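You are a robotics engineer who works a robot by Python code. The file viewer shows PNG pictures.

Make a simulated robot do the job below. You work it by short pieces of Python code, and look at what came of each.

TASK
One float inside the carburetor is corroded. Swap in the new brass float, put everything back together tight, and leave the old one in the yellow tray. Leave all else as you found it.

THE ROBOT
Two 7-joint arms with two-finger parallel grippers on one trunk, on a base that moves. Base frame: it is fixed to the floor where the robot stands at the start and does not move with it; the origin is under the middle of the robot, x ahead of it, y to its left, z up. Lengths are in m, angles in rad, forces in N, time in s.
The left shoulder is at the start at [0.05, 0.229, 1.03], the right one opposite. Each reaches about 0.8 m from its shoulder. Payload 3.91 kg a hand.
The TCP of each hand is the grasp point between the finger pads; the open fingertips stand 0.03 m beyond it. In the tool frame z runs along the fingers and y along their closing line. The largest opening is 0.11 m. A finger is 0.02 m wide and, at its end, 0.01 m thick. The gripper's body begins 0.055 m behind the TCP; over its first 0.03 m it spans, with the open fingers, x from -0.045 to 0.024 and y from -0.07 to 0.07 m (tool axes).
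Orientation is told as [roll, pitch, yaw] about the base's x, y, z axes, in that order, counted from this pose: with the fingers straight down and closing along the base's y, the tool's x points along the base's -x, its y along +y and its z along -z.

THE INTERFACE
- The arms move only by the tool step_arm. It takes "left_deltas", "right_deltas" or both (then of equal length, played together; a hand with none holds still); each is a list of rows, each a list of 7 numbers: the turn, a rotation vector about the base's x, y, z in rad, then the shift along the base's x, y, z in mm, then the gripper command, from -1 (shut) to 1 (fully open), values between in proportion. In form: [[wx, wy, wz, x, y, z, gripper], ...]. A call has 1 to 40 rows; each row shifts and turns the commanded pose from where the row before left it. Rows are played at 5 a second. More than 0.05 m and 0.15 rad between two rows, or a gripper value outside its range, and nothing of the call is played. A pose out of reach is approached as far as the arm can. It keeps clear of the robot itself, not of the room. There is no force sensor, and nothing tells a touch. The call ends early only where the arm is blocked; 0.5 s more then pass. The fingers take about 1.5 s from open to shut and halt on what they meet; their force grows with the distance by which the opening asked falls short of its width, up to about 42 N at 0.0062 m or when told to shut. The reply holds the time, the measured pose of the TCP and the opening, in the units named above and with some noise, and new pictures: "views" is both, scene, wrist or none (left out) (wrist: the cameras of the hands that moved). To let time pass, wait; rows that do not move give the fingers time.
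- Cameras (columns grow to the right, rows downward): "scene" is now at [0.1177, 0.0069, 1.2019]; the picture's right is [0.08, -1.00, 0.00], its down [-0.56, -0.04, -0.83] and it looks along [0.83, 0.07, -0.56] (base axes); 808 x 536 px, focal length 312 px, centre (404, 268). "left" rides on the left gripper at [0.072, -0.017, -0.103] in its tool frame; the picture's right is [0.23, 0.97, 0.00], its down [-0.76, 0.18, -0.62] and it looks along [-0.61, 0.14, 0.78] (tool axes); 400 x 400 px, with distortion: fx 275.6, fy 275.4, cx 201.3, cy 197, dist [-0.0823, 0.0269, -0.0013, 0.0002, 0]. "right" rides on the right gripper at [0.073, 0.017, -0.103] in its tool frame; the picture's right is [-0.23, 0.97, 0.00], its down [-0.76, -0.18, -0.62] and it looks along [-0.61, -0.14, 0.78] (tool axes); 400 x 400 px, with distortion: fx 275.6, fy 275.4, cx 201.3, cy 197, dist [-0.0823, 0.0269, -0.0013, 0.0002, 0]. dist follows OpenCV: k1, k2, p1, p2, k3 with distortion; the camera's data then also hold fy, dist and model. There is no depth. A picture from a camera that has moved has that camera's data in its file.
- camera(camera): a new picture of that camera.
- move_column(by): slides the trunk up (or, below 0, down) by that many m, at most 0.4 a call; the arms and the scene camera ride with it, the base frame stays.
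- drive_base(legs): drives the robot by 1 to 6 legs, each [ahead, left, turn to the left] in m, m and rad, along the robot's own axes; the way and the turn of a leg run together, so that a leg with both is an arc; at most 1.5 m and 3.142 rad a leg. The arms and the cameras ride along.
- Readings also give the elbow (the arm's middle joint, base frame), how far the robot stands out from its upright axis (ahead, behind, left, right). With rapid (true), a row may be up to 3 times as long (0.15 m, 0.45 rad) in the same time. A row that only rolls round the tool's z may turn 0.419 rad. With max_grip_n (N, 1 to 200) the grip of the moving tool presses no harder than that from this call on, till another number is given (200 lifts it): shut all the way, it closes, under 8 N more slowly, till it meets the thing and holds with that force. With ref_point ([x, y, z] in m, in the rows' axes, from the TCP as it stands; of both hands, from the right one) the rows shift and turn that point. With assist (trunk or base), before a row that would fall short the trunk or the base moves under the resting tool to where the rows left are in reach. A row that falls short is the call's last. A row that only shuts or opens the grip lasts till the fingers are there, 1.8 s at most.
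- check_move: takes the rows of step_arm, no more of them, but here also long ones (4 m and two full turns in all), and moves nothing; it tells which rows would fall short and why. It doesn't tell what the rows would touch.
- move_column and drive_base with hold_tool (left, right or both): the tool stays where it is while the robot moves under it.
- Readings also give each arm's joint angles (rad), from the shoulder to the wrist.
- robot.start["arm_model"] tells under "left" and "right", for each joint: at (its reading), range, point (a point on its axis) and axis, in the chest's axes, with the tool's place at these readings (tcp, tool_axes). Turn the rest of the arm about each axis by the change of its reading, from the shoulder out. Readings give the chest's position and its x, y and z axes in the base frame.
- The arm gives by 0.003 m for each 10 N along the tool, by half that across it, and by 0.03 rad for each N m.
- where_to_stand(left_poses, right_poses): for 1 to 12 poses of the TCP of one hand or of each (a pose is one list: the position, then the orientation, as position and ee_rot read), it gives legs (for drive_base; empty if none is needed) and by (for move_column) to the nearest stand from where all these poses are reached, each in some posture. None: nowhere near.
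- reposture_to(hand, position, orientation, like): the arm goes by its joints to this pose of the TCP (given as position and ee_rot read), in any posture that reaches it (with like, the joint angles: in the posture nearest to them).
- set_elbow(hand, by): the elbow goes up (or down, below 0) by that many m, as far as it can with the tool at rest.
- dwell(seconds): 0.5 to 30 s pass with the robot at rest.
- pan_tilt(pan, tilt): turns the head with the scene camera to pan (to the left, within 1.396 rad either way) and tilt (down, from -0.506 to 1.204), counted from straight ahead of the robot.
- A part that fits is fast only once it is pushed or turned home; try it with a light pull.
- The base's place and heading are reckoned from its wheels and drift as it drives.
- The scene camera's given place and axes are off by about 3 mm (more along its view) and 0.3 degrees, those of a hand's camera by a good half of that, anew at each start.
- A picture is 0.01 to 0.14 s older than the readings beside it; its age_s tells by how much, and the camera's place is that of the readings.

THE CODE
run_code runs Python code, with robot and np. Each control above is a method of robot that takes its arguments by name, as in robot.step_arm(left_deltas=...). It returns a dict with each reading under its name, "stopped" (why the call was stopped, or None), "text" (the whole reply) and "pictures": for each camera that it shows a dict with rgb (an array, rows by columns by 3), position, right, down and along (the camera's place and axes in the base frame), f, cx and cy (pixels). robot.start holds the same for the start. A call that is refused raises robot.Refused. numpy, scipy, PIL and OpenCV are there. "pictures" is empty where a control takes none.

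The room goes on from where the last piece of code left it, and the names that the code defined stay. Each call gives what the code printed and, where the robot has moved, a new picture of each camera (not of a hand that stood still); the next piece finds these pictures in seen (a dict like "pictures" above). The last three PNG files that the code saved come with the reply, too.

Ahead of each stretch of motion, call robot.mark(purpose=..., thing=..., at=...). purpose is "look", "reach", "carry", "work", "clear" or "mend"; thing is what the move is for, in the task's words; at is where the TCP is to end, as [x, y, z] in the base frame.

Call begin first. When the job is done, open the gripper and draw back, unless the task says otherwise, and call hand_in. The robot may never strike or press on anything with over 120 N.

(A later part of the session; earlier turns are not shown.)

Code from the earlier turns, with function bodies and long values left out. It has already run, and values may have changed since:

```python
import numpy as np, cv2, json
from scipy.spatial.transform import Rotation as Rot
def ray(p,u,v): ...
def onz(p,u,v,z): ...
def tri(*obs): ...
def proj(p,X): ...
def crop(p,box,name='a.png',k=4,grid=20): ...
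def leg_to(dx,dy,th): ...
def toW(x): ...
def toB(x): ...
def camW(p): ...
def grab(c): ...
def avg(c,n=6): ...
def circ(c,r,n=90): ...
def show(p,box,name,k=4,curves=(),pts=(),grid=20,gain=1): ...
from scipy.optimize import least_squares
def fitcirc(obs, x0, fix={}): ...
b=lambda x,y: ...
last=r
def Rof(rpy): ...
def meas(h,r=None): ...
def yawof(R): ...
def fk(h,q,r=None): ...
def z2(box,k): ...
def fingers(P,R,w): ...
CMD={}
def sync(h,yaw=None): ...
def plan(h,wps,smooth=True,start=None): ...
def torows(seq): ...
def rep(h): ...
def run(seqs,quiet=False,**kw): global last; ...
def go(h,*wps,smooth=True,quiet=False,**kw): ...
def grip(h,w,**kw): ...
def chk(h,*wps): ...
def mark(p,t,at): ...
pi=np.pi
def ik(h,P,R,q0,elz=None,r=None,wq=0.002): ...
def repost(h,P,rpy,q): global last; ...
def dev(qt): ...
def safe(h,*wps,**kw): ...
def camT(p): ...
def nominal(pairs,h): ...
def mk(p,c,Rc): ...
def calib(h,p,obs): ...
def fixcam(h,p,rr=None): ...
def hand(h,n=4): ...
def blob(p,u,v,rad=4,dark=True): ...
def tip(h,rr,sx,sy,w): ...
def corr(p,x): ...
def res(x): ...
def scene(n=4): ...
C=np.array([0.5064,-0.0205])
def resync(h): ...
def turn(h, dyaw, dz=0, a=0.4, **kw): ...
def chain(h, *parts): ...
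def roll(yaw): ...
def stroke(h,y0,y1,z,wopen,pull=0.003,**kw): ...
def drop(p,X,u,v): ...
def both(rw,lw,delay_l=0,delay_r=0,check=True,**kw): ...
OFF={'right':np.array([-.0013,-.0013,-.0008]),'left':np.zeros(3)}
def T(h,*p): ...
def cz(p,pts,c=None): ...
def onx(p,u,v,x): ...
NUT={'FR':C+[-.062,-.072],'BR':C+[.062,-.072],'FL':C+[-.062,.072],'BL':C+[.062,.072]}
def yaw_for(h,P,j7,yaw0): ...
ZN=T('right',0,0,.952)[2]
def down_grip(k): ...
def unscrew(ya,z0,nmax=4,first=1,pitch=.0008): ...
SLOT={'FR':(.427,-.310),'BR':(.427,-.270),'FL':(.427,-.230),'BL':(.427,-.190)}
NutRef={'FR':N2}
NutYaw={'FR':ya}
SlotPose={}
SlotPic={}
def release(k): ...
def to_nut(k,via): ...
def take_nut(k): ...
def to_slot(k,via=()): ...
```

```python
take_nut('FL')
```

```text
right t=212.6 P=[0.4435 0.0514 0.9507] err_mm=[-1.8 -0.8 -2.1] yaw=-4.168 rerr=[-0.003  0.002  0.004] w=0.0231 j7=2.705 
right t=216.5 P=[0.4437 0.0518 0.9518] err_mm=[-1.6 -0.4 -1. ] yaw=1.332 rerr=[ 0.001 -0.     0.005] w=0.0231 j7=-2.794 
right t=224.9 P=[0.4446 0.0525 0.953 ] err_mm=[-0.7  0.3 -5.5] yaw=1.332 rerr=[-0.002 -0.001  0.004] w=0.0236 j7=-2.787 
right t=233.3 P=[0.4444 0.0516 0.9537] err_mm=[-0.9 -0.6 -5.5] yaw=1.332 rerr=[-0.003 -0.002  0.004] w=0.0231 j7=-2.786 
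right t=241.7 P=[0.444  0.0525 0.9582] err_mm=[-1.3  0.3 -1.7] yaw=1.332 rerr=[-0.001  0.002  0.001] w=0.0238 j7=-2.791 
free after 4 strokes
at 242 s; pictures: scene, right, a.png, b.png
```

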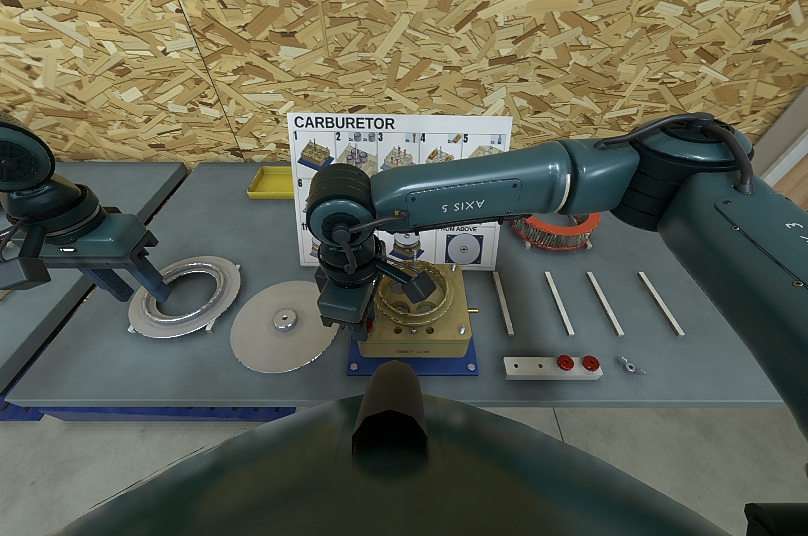

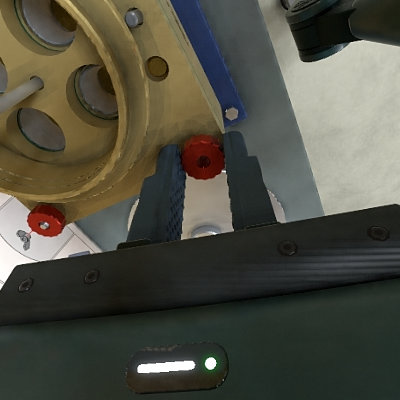

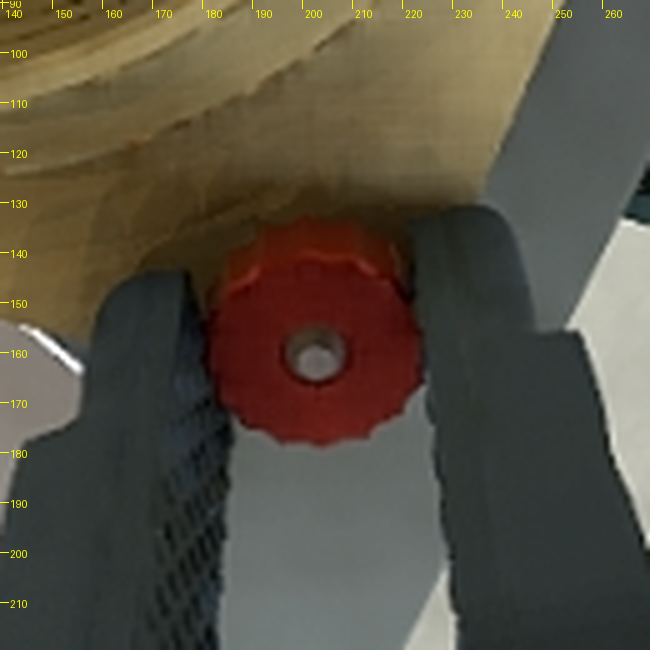

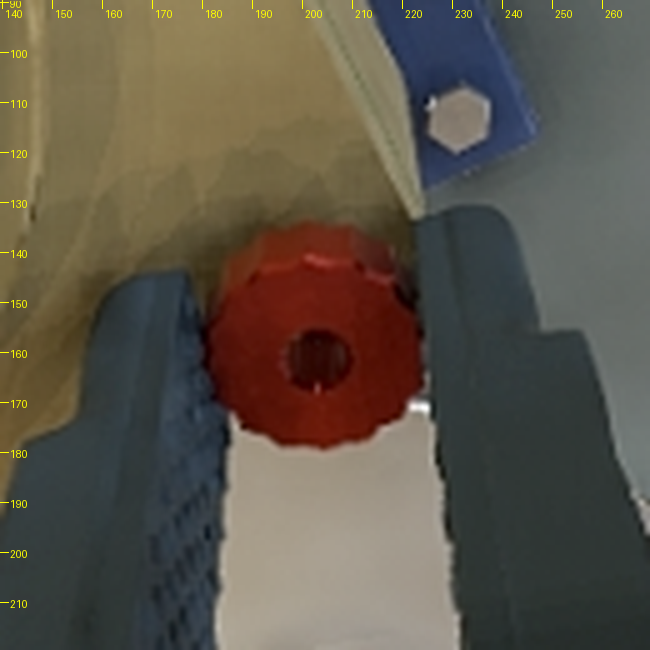

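```python
def to_slot(k,via=()):
    mark('carry','thumb nut',[*SLOT[k],.8725])
    P=T('right',*SLOT[k],.8725)
    safe('right',dict(z=.978,v=.008),*via,dict(p=P+[0,0,.05],yaw=-pi/2),dict(p=P+[0,0,.007],v=.018),dict(p=P,v=.004))
to_slot('FL',[dict(p=[.43,.01,1.0],yaw=1.0),dict(p=[.425,-.15,.995],yaw=-.55)])
release('FL')
Rn=to_nut('BL',[[.47,-.19,.98],[.585,-.06,1.005]])
show(SlotPic['FL'],(120,80,290,230),'b.png',5,grid=10,gain=1.2)
```

```text
right t=248.2 P=[ 0.426  -0.23    0.8726] err_mm=[-1.9 -0.7 -0.7] yaw=-1.571 rerr=[-0.002 -0.001  0.007] w=0.0238 j7=-0.356 
right t=248.8 P=[ 0.4258 -0.2291  0.8711] err_mm=[-2.1  0.2 -2.2] yaw=-1.571 rerr=[-0.002 -0.001  0.007] w=0.0327 j7=-0.354 
right t=254.7 P=[0.5672 0.0522 0.9831] err_mm=[-2.1 -0.  -2.7] yaw=-4.593 rerr=[-0.001 -0.002  0.001] w=0.0347 j7=2.717
at 255 s; pictures: scene, right, a.png, b.png
```

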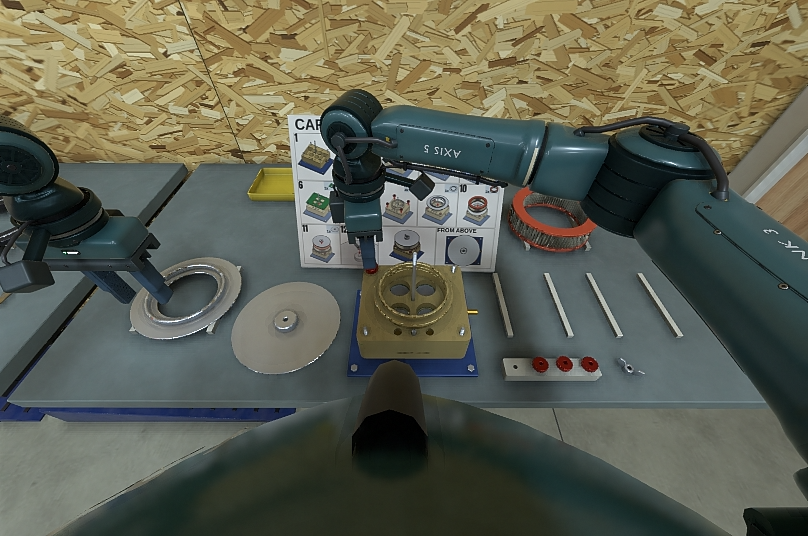

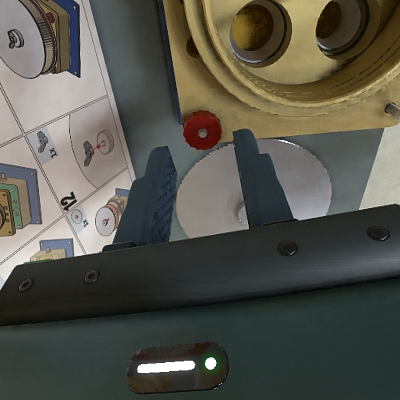

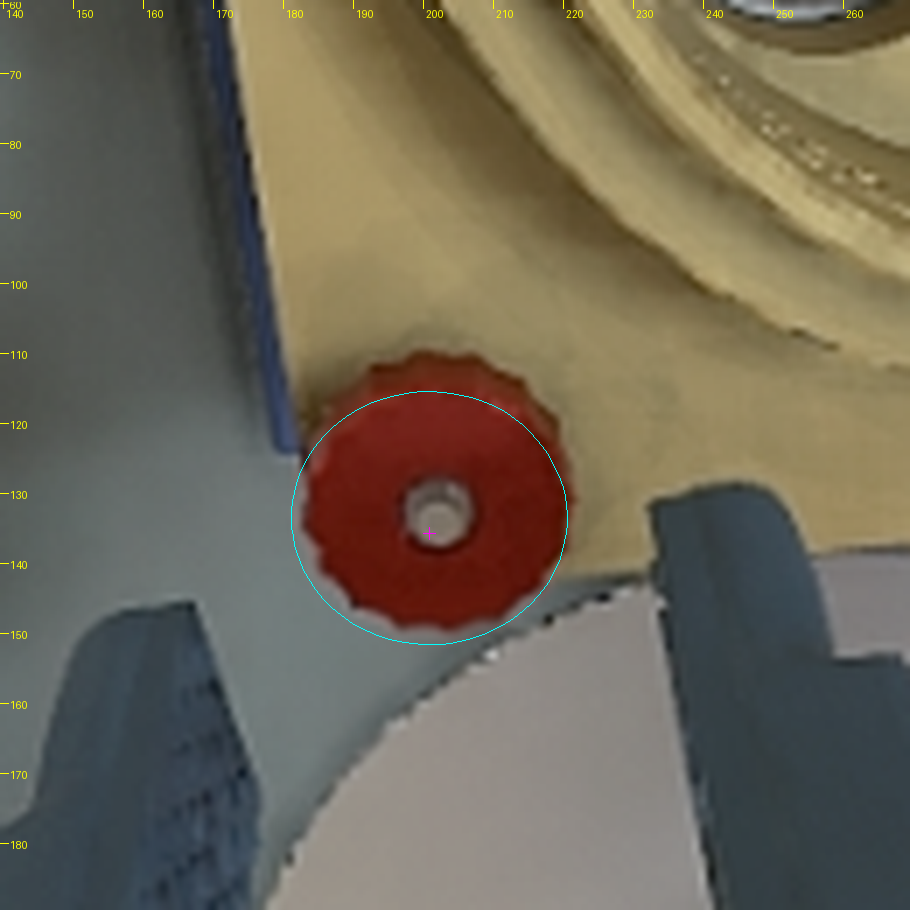

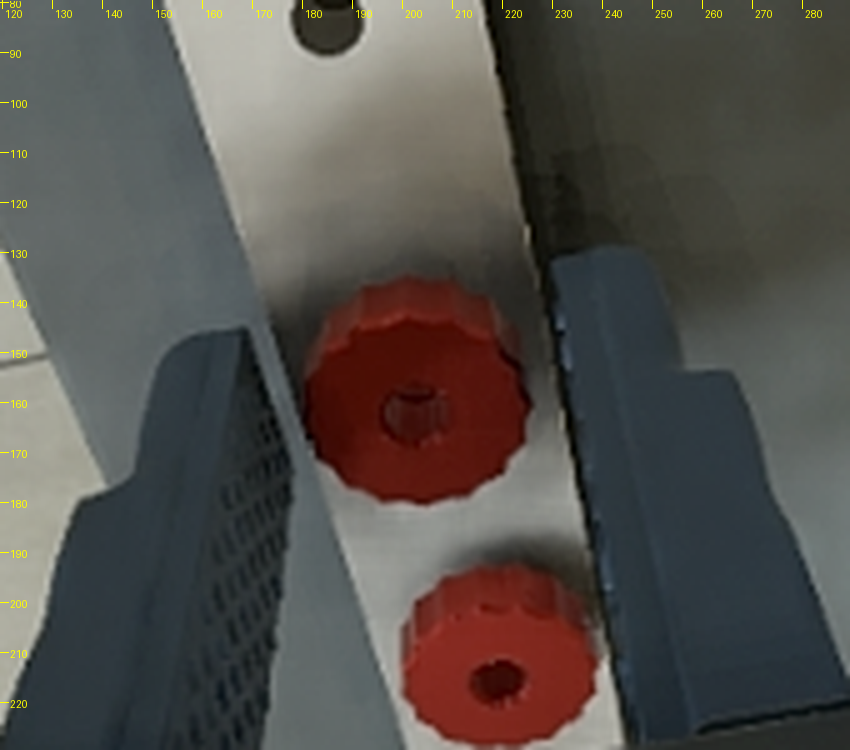

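```python
take_nut('BL')
```

```text
right t=257.0 P=[0.5684 0.052  0.9513] err_mm=[-0.9 -0.2 -1.5] yaw=-4.593 rerr=[ 0.001 -0.002  0.001] w=0.0234 j7=2.712 
right t=260.8 P=[0.5684 0.0505 0.9532] err_mm=[-0.9 -1.7  0.4] yaw=0.907 rerr=[ 0.004 -0.003  0.002] w=0.0234 j7=-2.786 
right t=269.2 P=[0.5681 0.0514 0.9524] err_mm=[-1.2 -0.8 -6.1] yaw=0.907 rerr=[ 0.001 -0.001  0.001] w=0.0234 j7=-2.782 
right t=278.0 P=[0.5681 0.0514 0.9526] err_mm=[-1.2 -0.8 -6.6] yaw=0.907 rerr=[ 0.001 -0.001  0.002] w=0.0236 j7=-2.782 
right t=286.4 P=[0.5672 0.0504 0.9576] err_mm=[-2.1 -1.8 -2.3] yaw=0.907 rerr=[-0.001 -0.001  0.008] w=0.0236 j7=-2.787 
free after 4 strokes
at 286 s; pictures: scene, right, a.png, b.png
```

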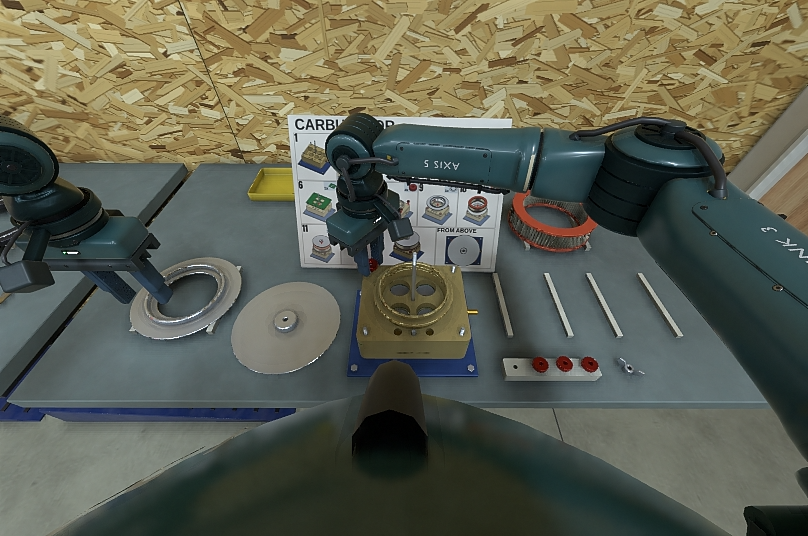

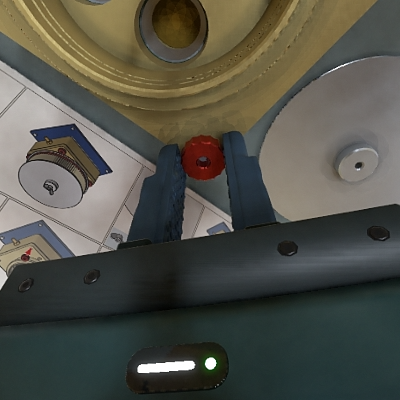

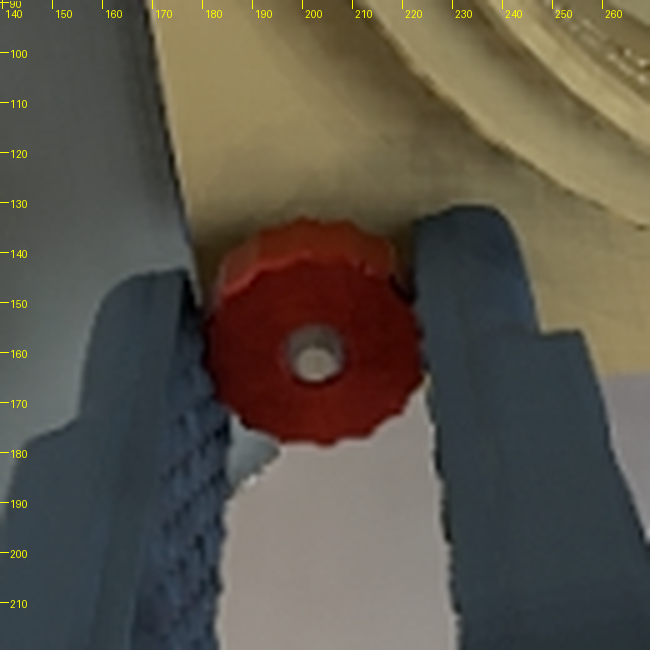

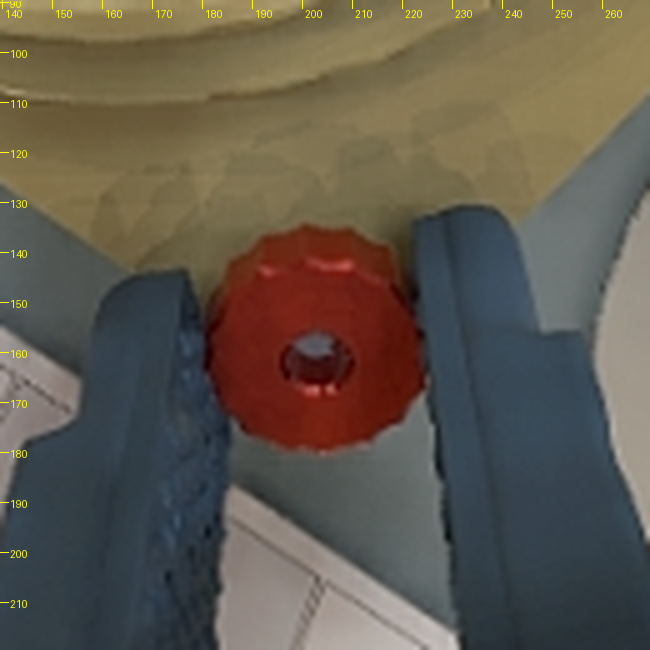

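```python
mark('carry','thumb nut',[*SLOT['BL'],.8725])
go('right',dict(z=.970,v=.005))
assert meas('right')[0][2]>.966
P=T('right',*SLOT['BL'],.8727)
safe('right',dict(z=.985,v=.015),dict(p=[.585,.0,1.005],yaw=.5),dict(p=[.55,-.12,1.0],yaw=-.5),dict(p=P+[0,0,.05],yaw=-pi/2),dict(p=P+[0,0,.007],v=.018),dict(p=P,v=.004))
release('BL')
S10=scene()
show(S10,(330,230,500,380),'a.png',7,grid=10)
show(SlotPic['BL'],(120,80,290,230),'b.png',5,grid=10,gain=1.2)
show(NutRef['BR'],(230,0,400,220),'c.png',5,grid=10,gain=1.2)
```

```text
right t=287.6 P=[0.5665 0.0503 0.9688] err_mm=[-2.8 -1.9 -1.2] yaw=0.907 rerr=[-0.     0.001  0.007] w=0.0236 j7=-2.786 
right t=292.9 P=[ 0.4257 -0.1905  0.8727] err_mm=[-2.2 -1.2 -0.8] yaw=-1.571 rerr=[0.002 0.    0.006] w=0.0236 j7=-0.236 
right t=293.5 P=[ 0.4246 -0.1903  0.8728] err_mm=[-3.3 -1.  -0.7] yaw=-1.571 rerr=[ 0.002 -0.001  0.002] w=0.0335 j7=-0.229
at 294 s; pictures: scene, right, a.png, b.png, c.png
```

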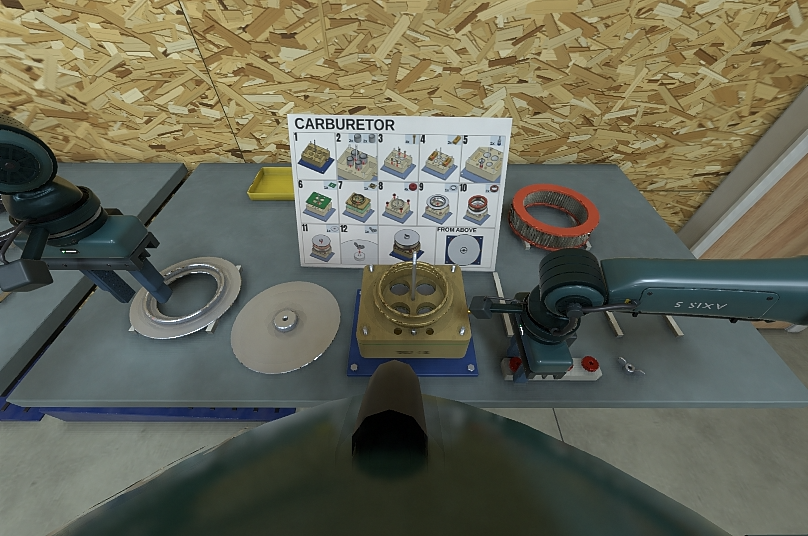

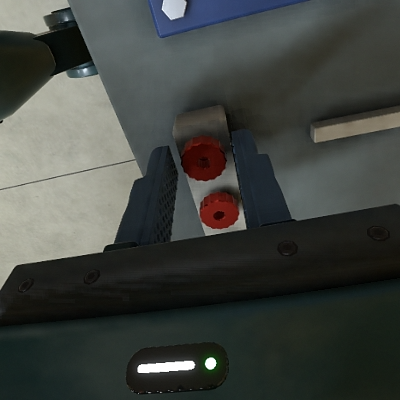

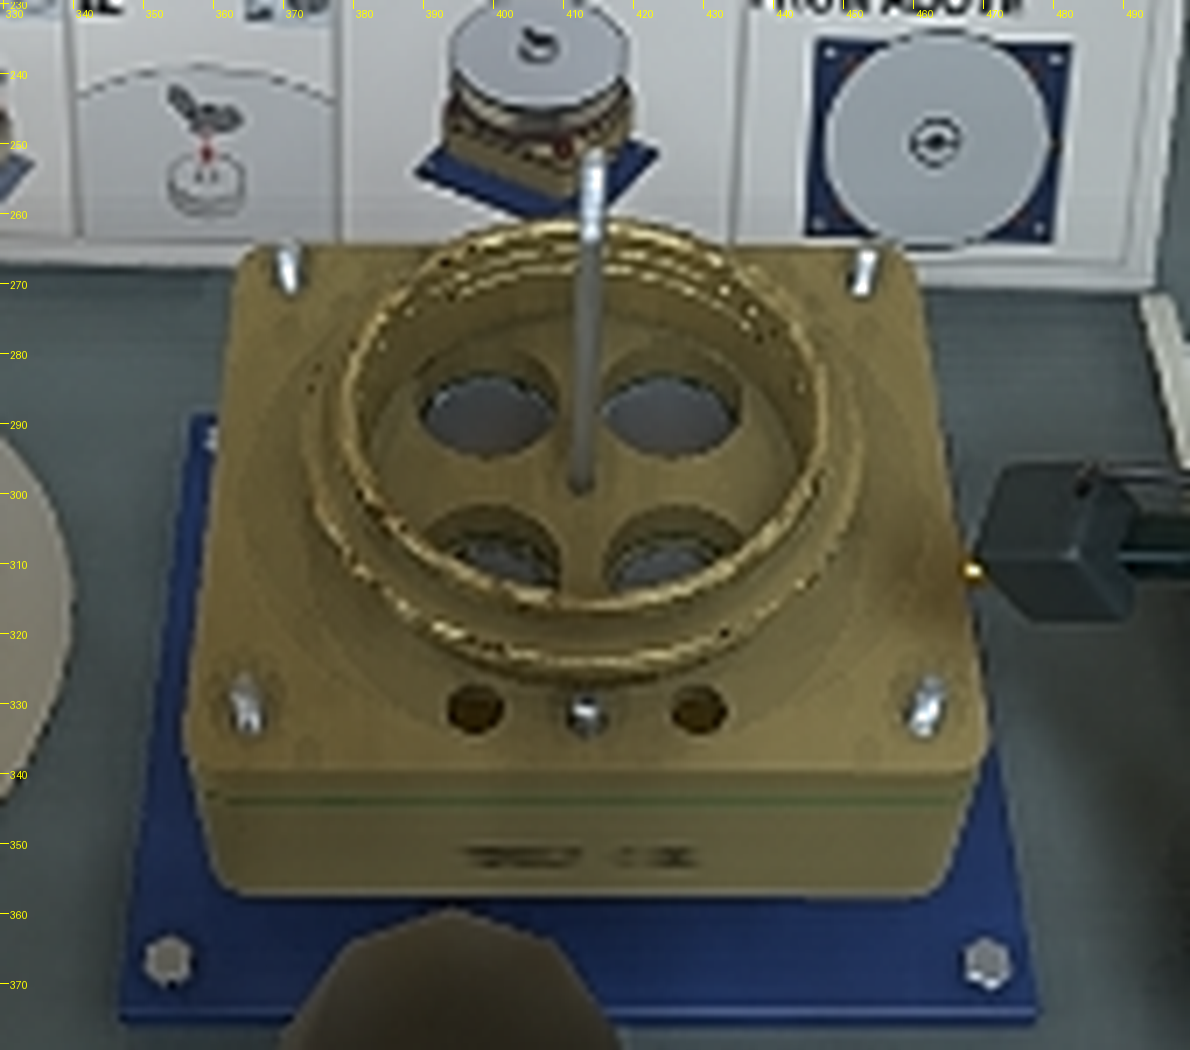

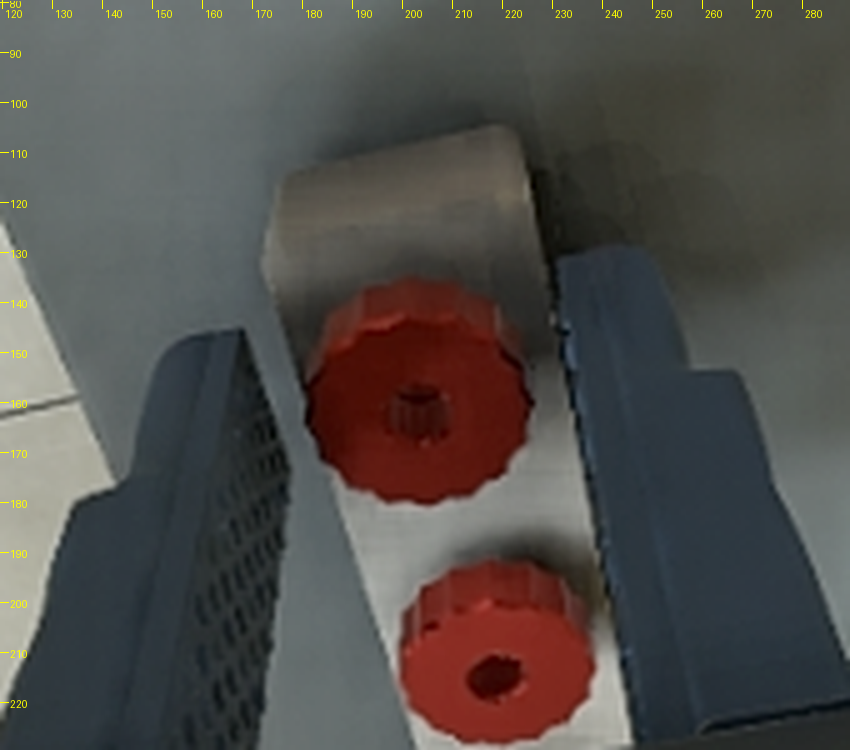

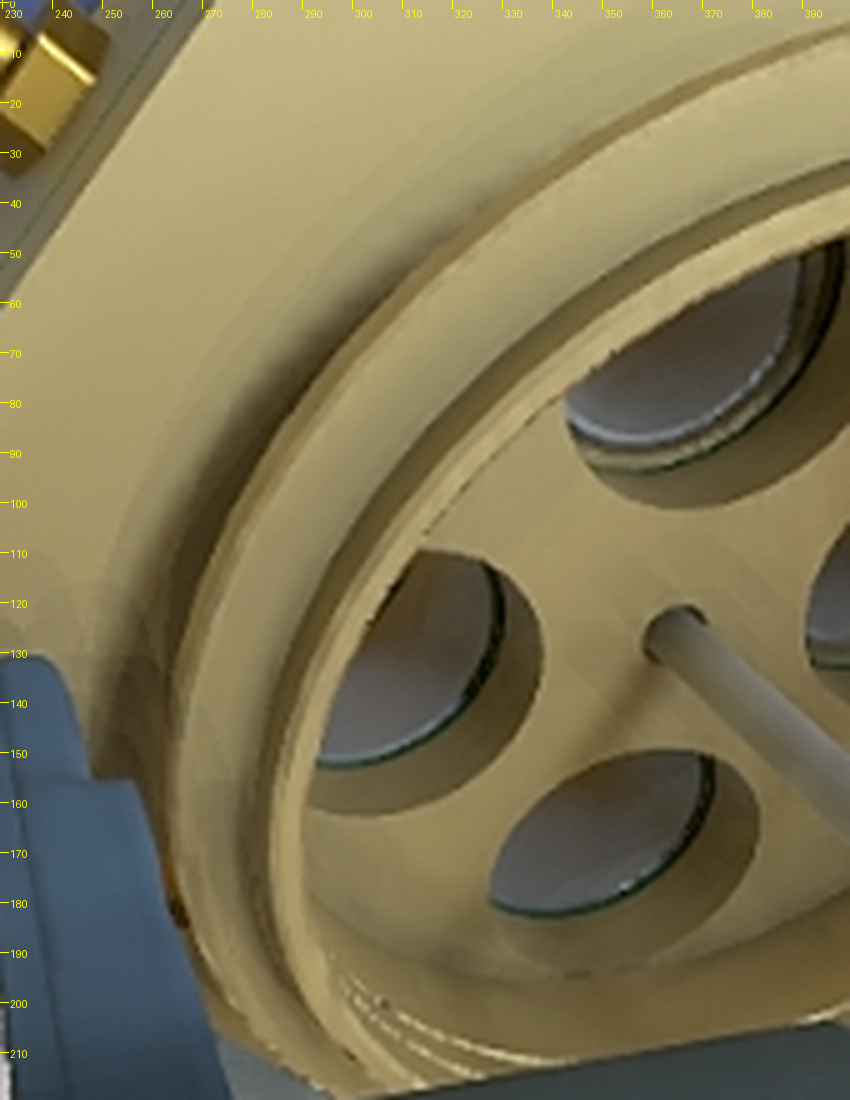

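```python
zk=z2((230,0),5); p=NutRef['BR']
for n,pts,zs_ in[('flange top',[(180,760),(250,500),(500,235),(780,70)],(.94,.944)),('flange bot',[(165,720),(230,490),(490,205),(780,50)],(.936,.94)),('spig out',[(268,830),(330,615),(560,365),(800,210)],(.948,.952)),('spig in',[(302,830),(360,625),(565,395),(800,255)],(.948,.952))]:
    for z in zs_: print(n,z,[round(float(np.linalg.norm(onz(p,*zk(*q),z)[:2]-C)),4) for q in pts])
print(onz(p,*zk(677,635),.9195))
# far side seen from the front right nut
show(NutRef['FL'],(0,0,200,230),'a.png',5,[circ([*C,.950],.051),circ([*C,.950],.0545),circ([*C,.944],.063),circ([*C,.940],.063)],gain=1.2)
```

```text
flange top 0.94 [0.0624, 0.0636, 0.0617, 0.0616]
flange top 0.944 [0.0633, 0.0652, 0.0634, 0.0628]
flange bot 0.936 [0.0634, 0.0643, 0.0627, 0.0619]
flange bot 0.94 [0.0644, 0.0658, 0.0643, 0.063]
spig out 0.948 [0.055, 0.055, 0.0531, 0.0536]
spig out 0.952 [0.0561, 0.0569, 0.0552, 0.0553]
spig in 0.948 [0.0516, 0.0519, 0.0507, 0.0503]
spig in 0.952 [0.0528, 0.0539, 0.0529, 0.052]
[ 0.5068 -0.0226  0.9195]
at 294 s; pictures: a.png
```

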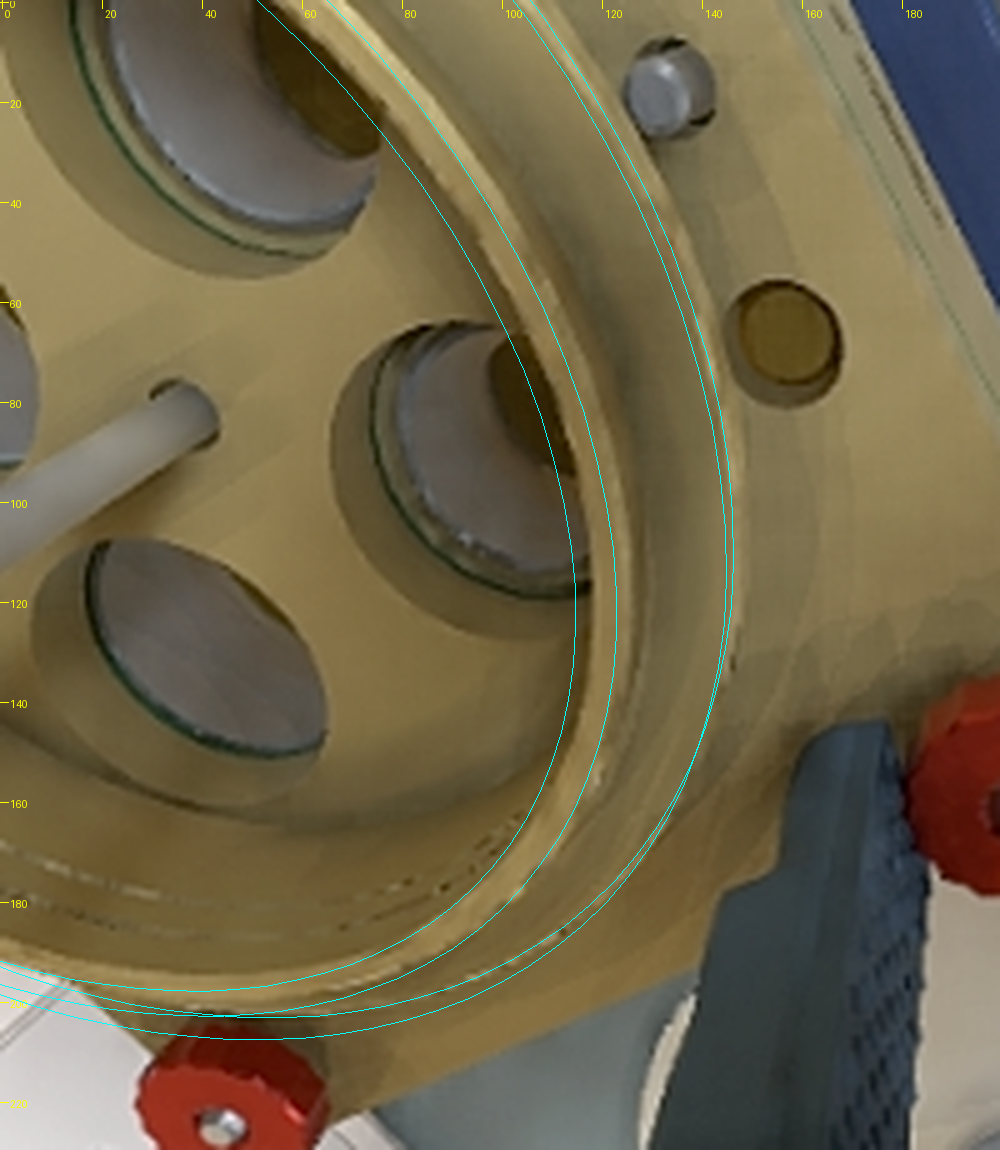

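```python
OFF['right']=np.array([-.002,-.001,-.0011])
CP=np.array([C[0],C[1]-.0631,.9604]); tl=np.radians(20)
q0=np.array(last['right_joint angles']); q0[6]=-1.7
for P in(CP,CP+[0,0,.13],[.562,-.318,.88]):
    print(ik('right',np.array(P),Rof([tl,0,0]),q0,1.2))
mark('reach','carburetor cover',CP)
safe('right',dict(z=.90,v=.014),dict(p=[.46,-.17,.99],yaw=-.8,roll=tl/2,w=.028),dict(p=T('right',*CP)+[0,-.004,.045],yaw=0,roll=tl),dict(p=T('right',*CP)+[0,0,.028],v=.012))
Rq=hand('right')
show(Rq,(100,0,400,240),'a.png',4.5,[circ([*C,.948],.0515),circ([*C,.948],.0545),circ([*C,.942],.063)]+fingers(*meas('right'),.028),pts=[[*C,.9195]],gain=1.2)
```

```text
(array([ 1.6435,  0.7238, -1.8159,  1.9741, -1.4723,  1.0392, -1.9382]), np.float64(6.113668742253217e-07), array([ 0.3946, -0.421 ,  1.1998]))
(array([ 1.6058,  0.7182, -1.3415,  1.9496, -1.3425,  1.4626, -1.8845]), np.float64(5.118370456507149e-07), array([ 0.3957, -0.4196,  1.2   ]))
(array([ 1.7128,  1.0467, -2.1883,  1.578 , -1.1125,  0.9426, -2.8543]), np.float64(2.0448713984456616e-06), array([ 0.3191, -0.4907,  1.1994]))
right t=297.4 P=[ 0.5061 -0.0831  0.9881] err_mm=[-2.3 -0.5 -1.4] yaw=0.000 rerr=[-0.002 -0.     0.005] w=0.0277 j7=-1.923
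at 297 s; pictures: scene, right, a.png
```

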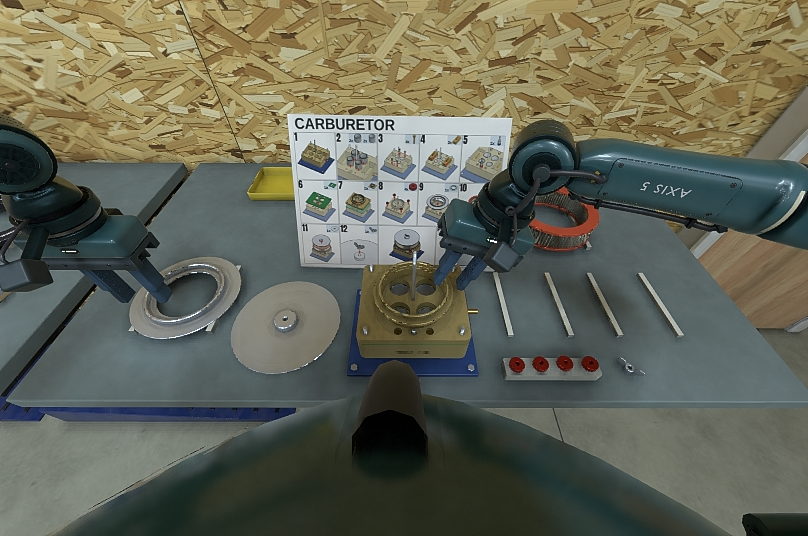

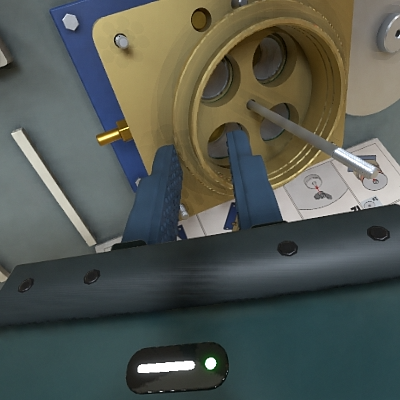

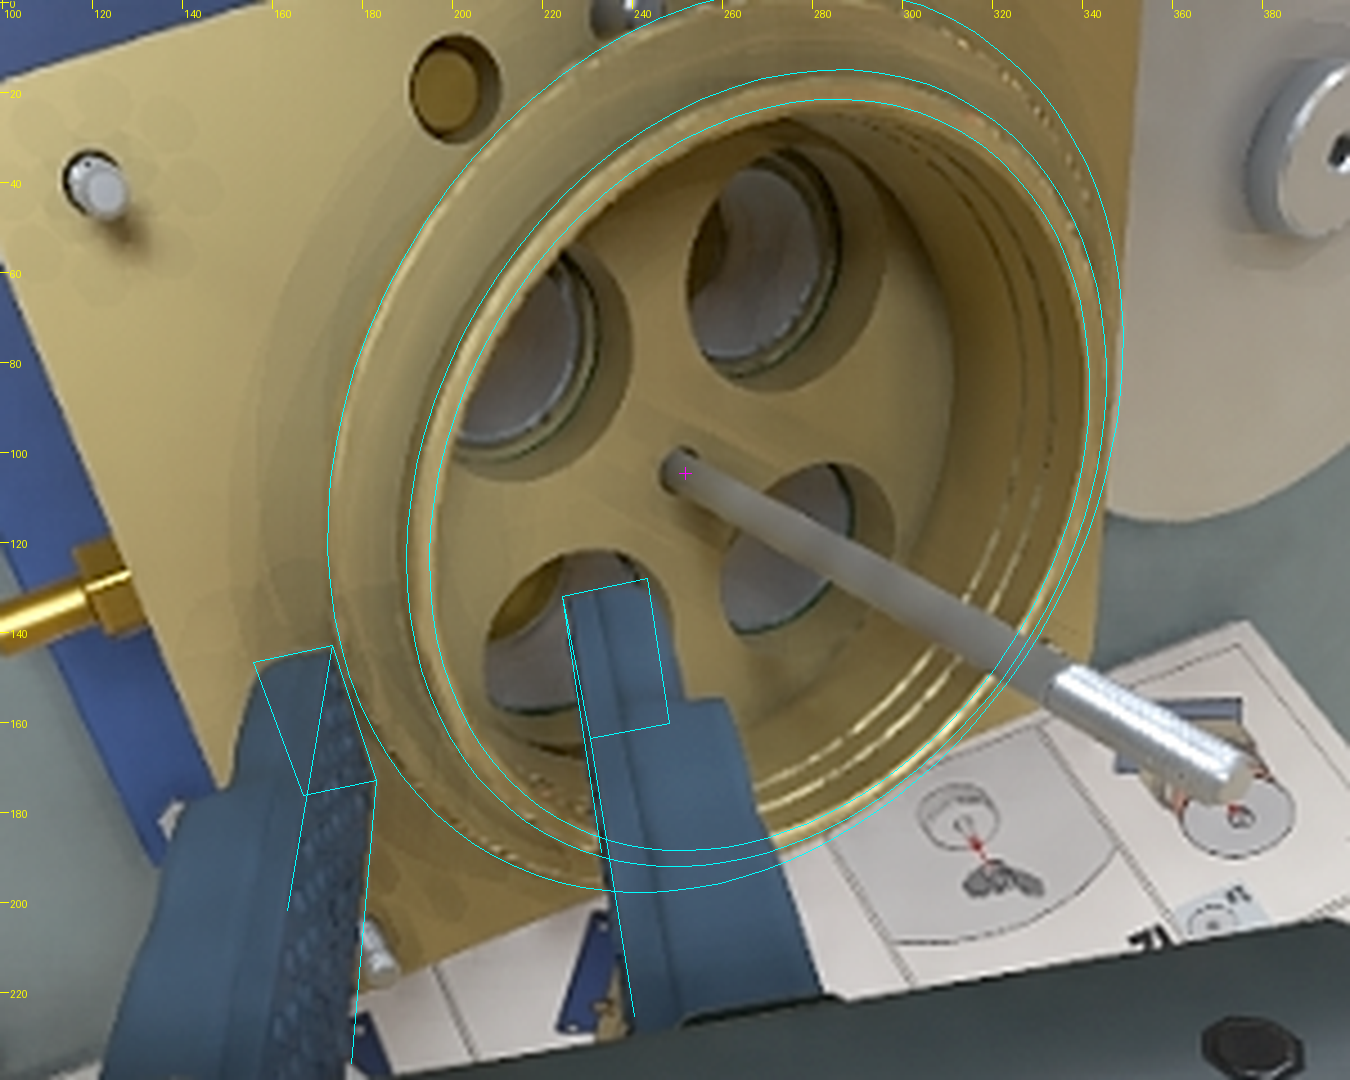

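```python
go('right',dict(p=T('right',*CP),v=.008))
Cv0=hand('right'); COVpose=CMD['right'].copy()
grip('right',0.)
Cv1=hand('right')
mark('carry','carburetor cover',[.562,-.318,.88])
go('right',dict(d=[0,0,.008],v=.003))
Cv2=hand('right')
def cmp(a,b,box,name,k=4):
    g=lambda p:cv2.cvtColor(p['rgb'],cv2.COLOR_RGB2GRAY).astype(float)
    A,B=g(a),g(b); A*=110/A[box[1]:box[3],box[0]:box[2]].mean(); B*=110/B[box[1]:box[3],box[0]:box[2]].mean()
    crop(dict(rgb=np.clip(np.stack([A,B,B],2),0,255).astype(np.uint8)),box,name,k)
cmp(Cv0,Cv1,(60,0,400,240),'a.png',3.5);cmp(Cv1,Cv2,(60,0,400,240),'b.png',3.5)
show(scene(),(330,230,500,380),'c.png',7,grid=10)
```

```text
right t=298.9 P=[ 0.5066 -0.0816  0.9607] err_mm=[-1.8  1.  -0.8] yaw=0.000 rerr=[-0.002 -0.     0.004] w=0.0277 j7=-1.936 
right t=299.7 P=[ 0.5067 -0.0816  0.9605] err_mm=[-1.7  1.  -1. ] yaw=0.000 rerr=[-0.006  0.002  0.001] w=0.0138 j7=-1.93 
right t=301.1 P=[ 0.5069 -0.0818  0.9666] err_mm=[-1.5  0.8 -2.9] yaw=0.000 rerr=[-0.014  0.002  0.002] w=0.0142 j7=-1.923
at 301 s; pictures: scene, right, a.png, b.png, c.png
```

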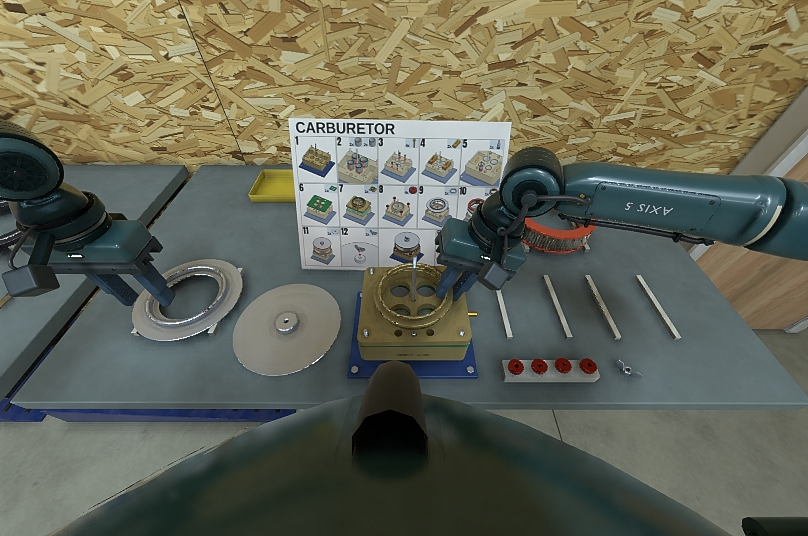

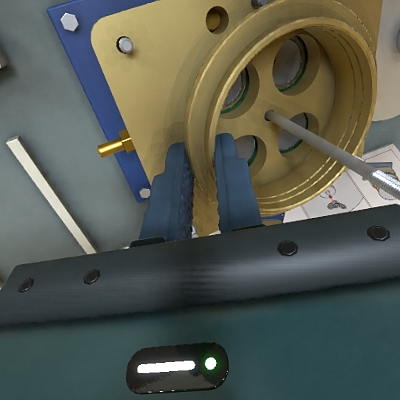

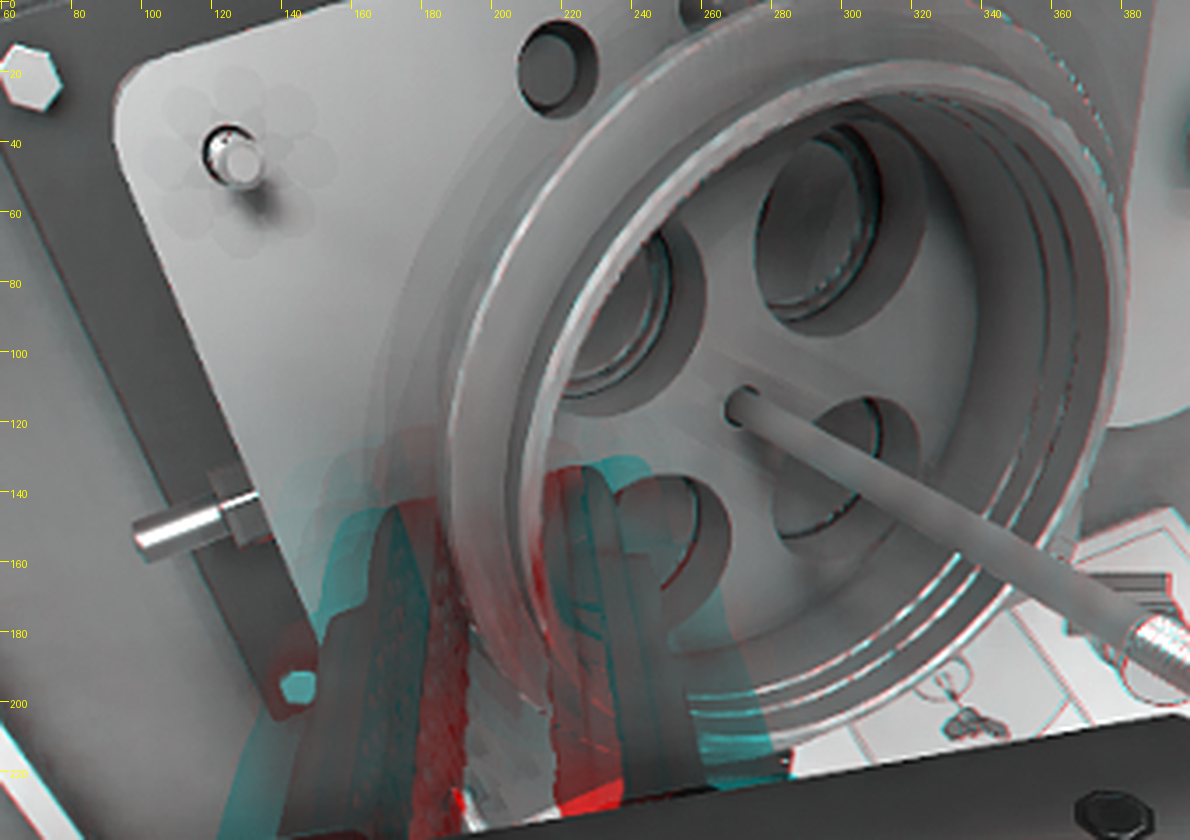

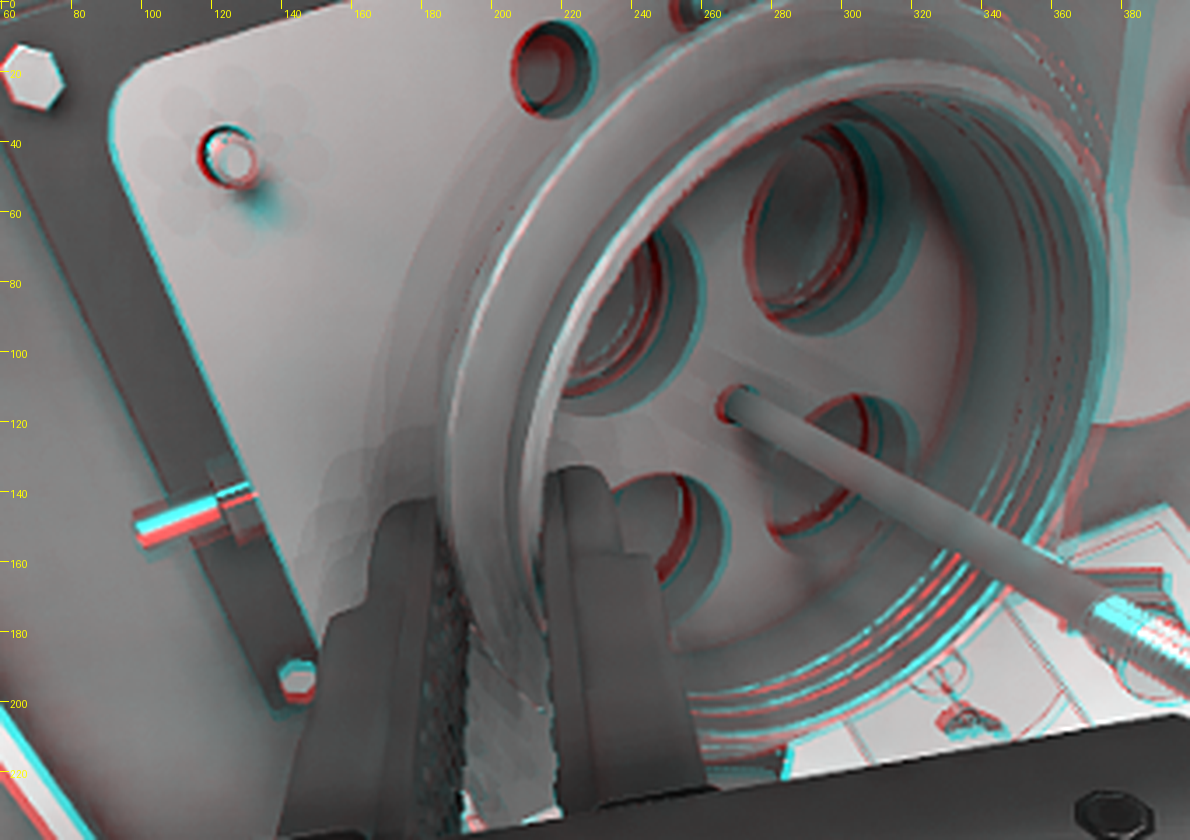

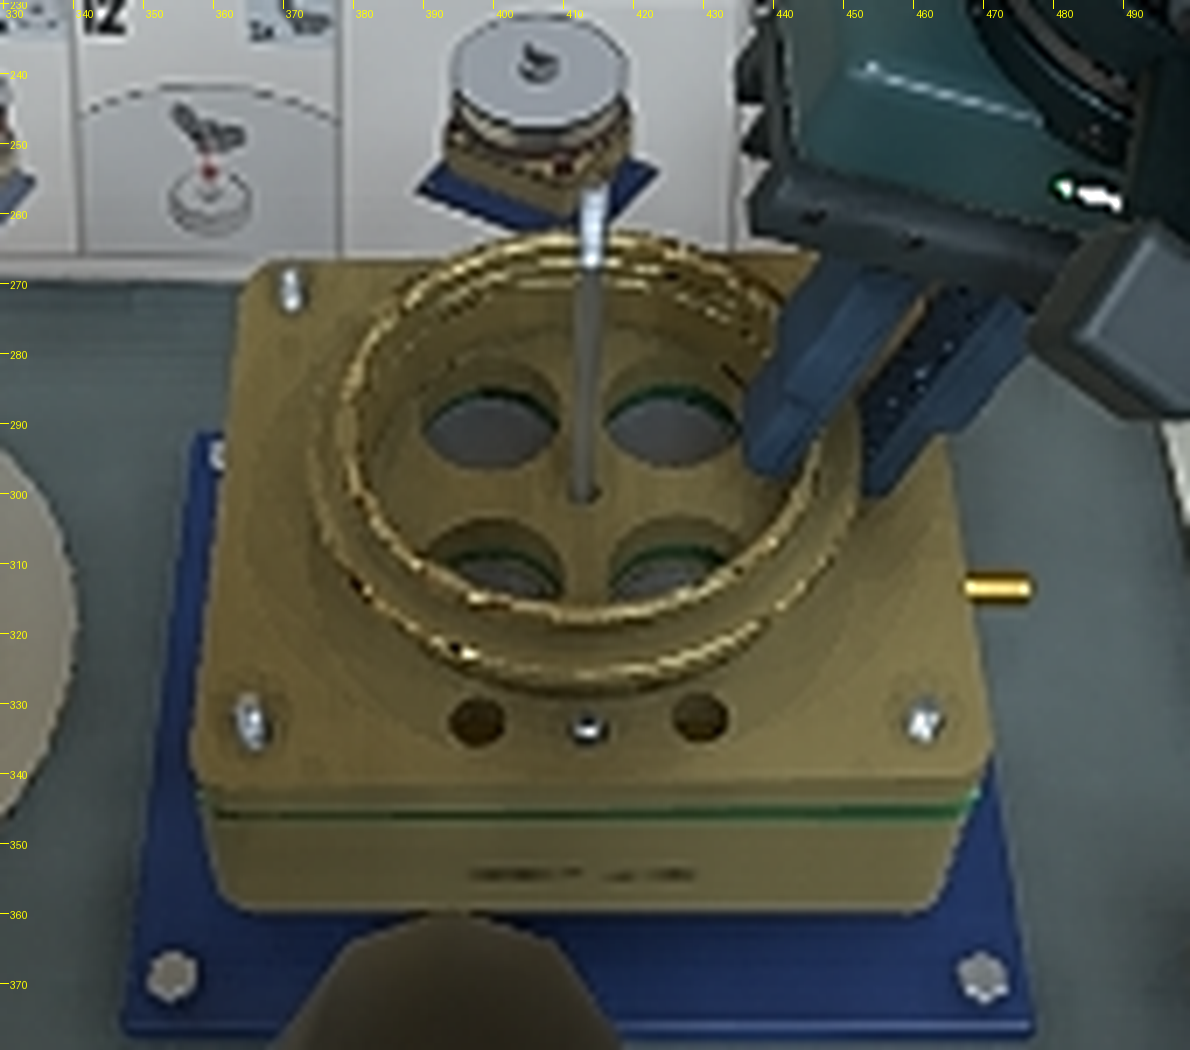

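```python
from scipy.ndimage import map_coordinates, gaussian_filter
def gray(p,sig=.7): return gaussian_filter(np.log(p['rgb'].astype(float)+15),(sig,sig,0))
def edge_search(G,uv,nrm,rng=3):
    ts=np.arange(-rng,rng+.01,.25); out=[];st=[]
    for (u,v),n in zip(uv,nrm):
        pr=np.stack([map_coordinates(G[...,c],[v+ts*n[1],u+ts*n[0]],order=1,mode='nearest') for c in range(3)],1)
        g=np.linalg.norm(np.gradient(pr,axis=0),axis=1)*4; i=int(np.argmax(g))
        if 0<i<len(ts)-1:
            dd=(g[i-1]-g[i+1])/(2*(g[i-1]-2*g[i]+g[i+1])+1e-12); out.append(ts[i]+.25*dd); st.append(g[i])
        else: out.append(ts[i]); st.append(0)
    return np.array(out),np.array(st)
def xf(X,x,K): return (X-K)@Rot.from_rotvec(x[3:]).as_matrix().T+K+x[:3]
def normals(p,X,Tn):
    a=proj(p,X); t=proj(p,X+1e-4*Tn)-a; t/=np.linalg.norm(t,axis=1)[:,None]; return a,np.stack([-t[:,1],t[:,0]],1)
def track(p,X,Tn,K,x0=np.zeros(6),rngs=(5,3,2,1.5),thr=.04,free=range(6)):
    G=gray(p); x=np.array(x0,float); free=list(free)
    for rng in rngs:
        Rm=Rot.from_rotvec(x[3:]).as_matrix(); a,n=normals(p,xf(X,x,K),Tn@Rm.T)
        off,st=edge_search(G,a,n,rng); ok=(st>thr)&(a[:,0]>2)&(a[:,0]<p['rgb'].shape[1]-3)&(a[:,1]>2)&(a[:,1]<p['rgb'].shape[0]-3); tg=a+off[:,None]*n
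        def res(y):
            z=x.copy(); z[free]=y; return ((proj(p,xf(X[ok],z,K))-tg[ok])*n[ok]).sum(1)
        o=least_squares(res,x[free],loss='cauchy',f_scale=.4,x_scale=np.array([.001]*3+[.01]*3)[free]); x[free]=o.x
    return x,int(ok.sum()),float(np.median(np.abs(o.fun)))
def arc(c,r,a0=0,a1=360,n=30):
    a=np.radians(np.linspace(a0,a1,n,endpoint=False)); return np.stack([c[0]+r*np.cos(a),c[1]+r*np.sin(a),np.full(n,c[2])],1),np.stack([-np.sin(a),np.cos(a),0*a],1)
def seg(a,b,n=20):
    a,b=np.array(a,float),np.array(b,float); t=np.linspace(0,1,n)[:,None]; return a+t*(b-a),np.tile((b-a)/np.linalg.norm(b-a),(n,1))
def snap(p,parts,rng=3,thr=.05):
    X=np.vstack([q[0] for q in parts]);Tn=np.vstack([q[1] for q in parts]); a,n=normals(p,X,Tn)
    off,st=edge_search(gray(p),a,n,rng); ok=(st>thr)&(a[:,0]>3)&(a[:,0]<p['rgb'].shape[1]-4)&(a[:,1]>3)
    Y=np.array([onz(p,*(u+o*m),z) for u,o,m,z in zip(a,off,n,X[:,2])]); return Y[ok],Tn[ok]
ZC=.9195; zc2=z2((60,0),3.5)
print([onz(Cv0,*zc2(*q),ZC)[:2]-C for q in[(231,155),(558,69),(746,405),(706,290),(775,335),(925,195),(732,540),(920,470),(200,330),(250,28)]])
print(fitcirc([(Cv0,[zc2(*q) for q in[(755,255),(790,155),(820,336),(900,270),(926,190),(775,318)]])],[.5,0,ZC,.016],{2:ZC})[0]-[*C,0,0])
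print(fitcirc([(Cv0,[zc2(*q) for q in[(706,290),(690,240),(680,365),(600,416)]])],[.5,0,ZC,.016],{2:ZC})[0]-[*C,0,0])
print(fitcirc([(Cv0,[zc2(*q) for q in[(880,397),(920,455),(820,415),(775,490),(890,535)]])],[.5,0,ZC,.016],{2:ZC})[0]-[*C,0,0])
```

```text
[array([-0.0609, -0.0702]), array([-0.0592, -0.0233]), array([-0.0002,  0.0014]), array([-0.0223, -0.0042]), array([-0.0109,  0.0081]), array([-0.0258,  0.0389]), array([ 0.0257, -0.0039]), array([0.0269, 0.0397]), array([-0.0413, -0.0825]), array([-0.0738, -0.0628])]
[-0.0245  0.0216  0.9195  0.0168]
[108.4148 115.9154   0.9195 158.735 ]
[0.0242 0.0225 0.9195 0.0177]
at 301 s; pictures: none, as the robot has not moved
```

```python
c0=C+[.0003,.0016]
parts=[arc([*(c0+[-.0248,.0202]),ZC],.017,-80,130,24),arc([*(c0+[.024,.021]),ZC],.0176,90,330,20),
       arc([*(c0+[-.0595,-.0249]),ZC],.0058,0,360,16),arc([*(c0+[-.0612,-.0718]),ZC],.0036,150,330,8),
       seg([*(c0+[-.06,-.0845]),ZC],[*(c0+[.02,-.0845]),ZC],25),seg([*(c0+[-.0742,-.073]),ZC],[*(c0+[-.0742,-.05]),ZC],10),
       arc([*c0,.948],.0515,120,250,30),arc([*c0,.948],.0545,160,260,20),seg([*(c0+[-.03,.086]),ZC],[*(c0+[-.06,.086]),ZC],10)]
CX,CT=snap(Cv0,parts)
K=np.array([*c0,ZC])
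def as0(p,ref): q=dict(ref); q['rgb']=p['rgb']; return q
for p in(Cv0,Cv1,Cv2): 
    x,n_,e=track(as0(p,Cv0),CX,CT,K); print(x,n_,e)
show(as0(Cv2,Cv0),(60,0,400,240),'a.png',3.5,pts=xf(CX,x,K))
```

```text
[ 0.     -0.      0.      0.0001  0.     -0.0001] 129 0.03001175257671166
[-0.0001  0.0001  0.0004  0.0041 -0.0029  0.0015] 127 0.12559218150495607
[-0.0001 -0.0006 -0.0017 -0.0283 -0.0029  0.0018] 126 0.12831825511936698
at 301 s; pictures: a.png
```

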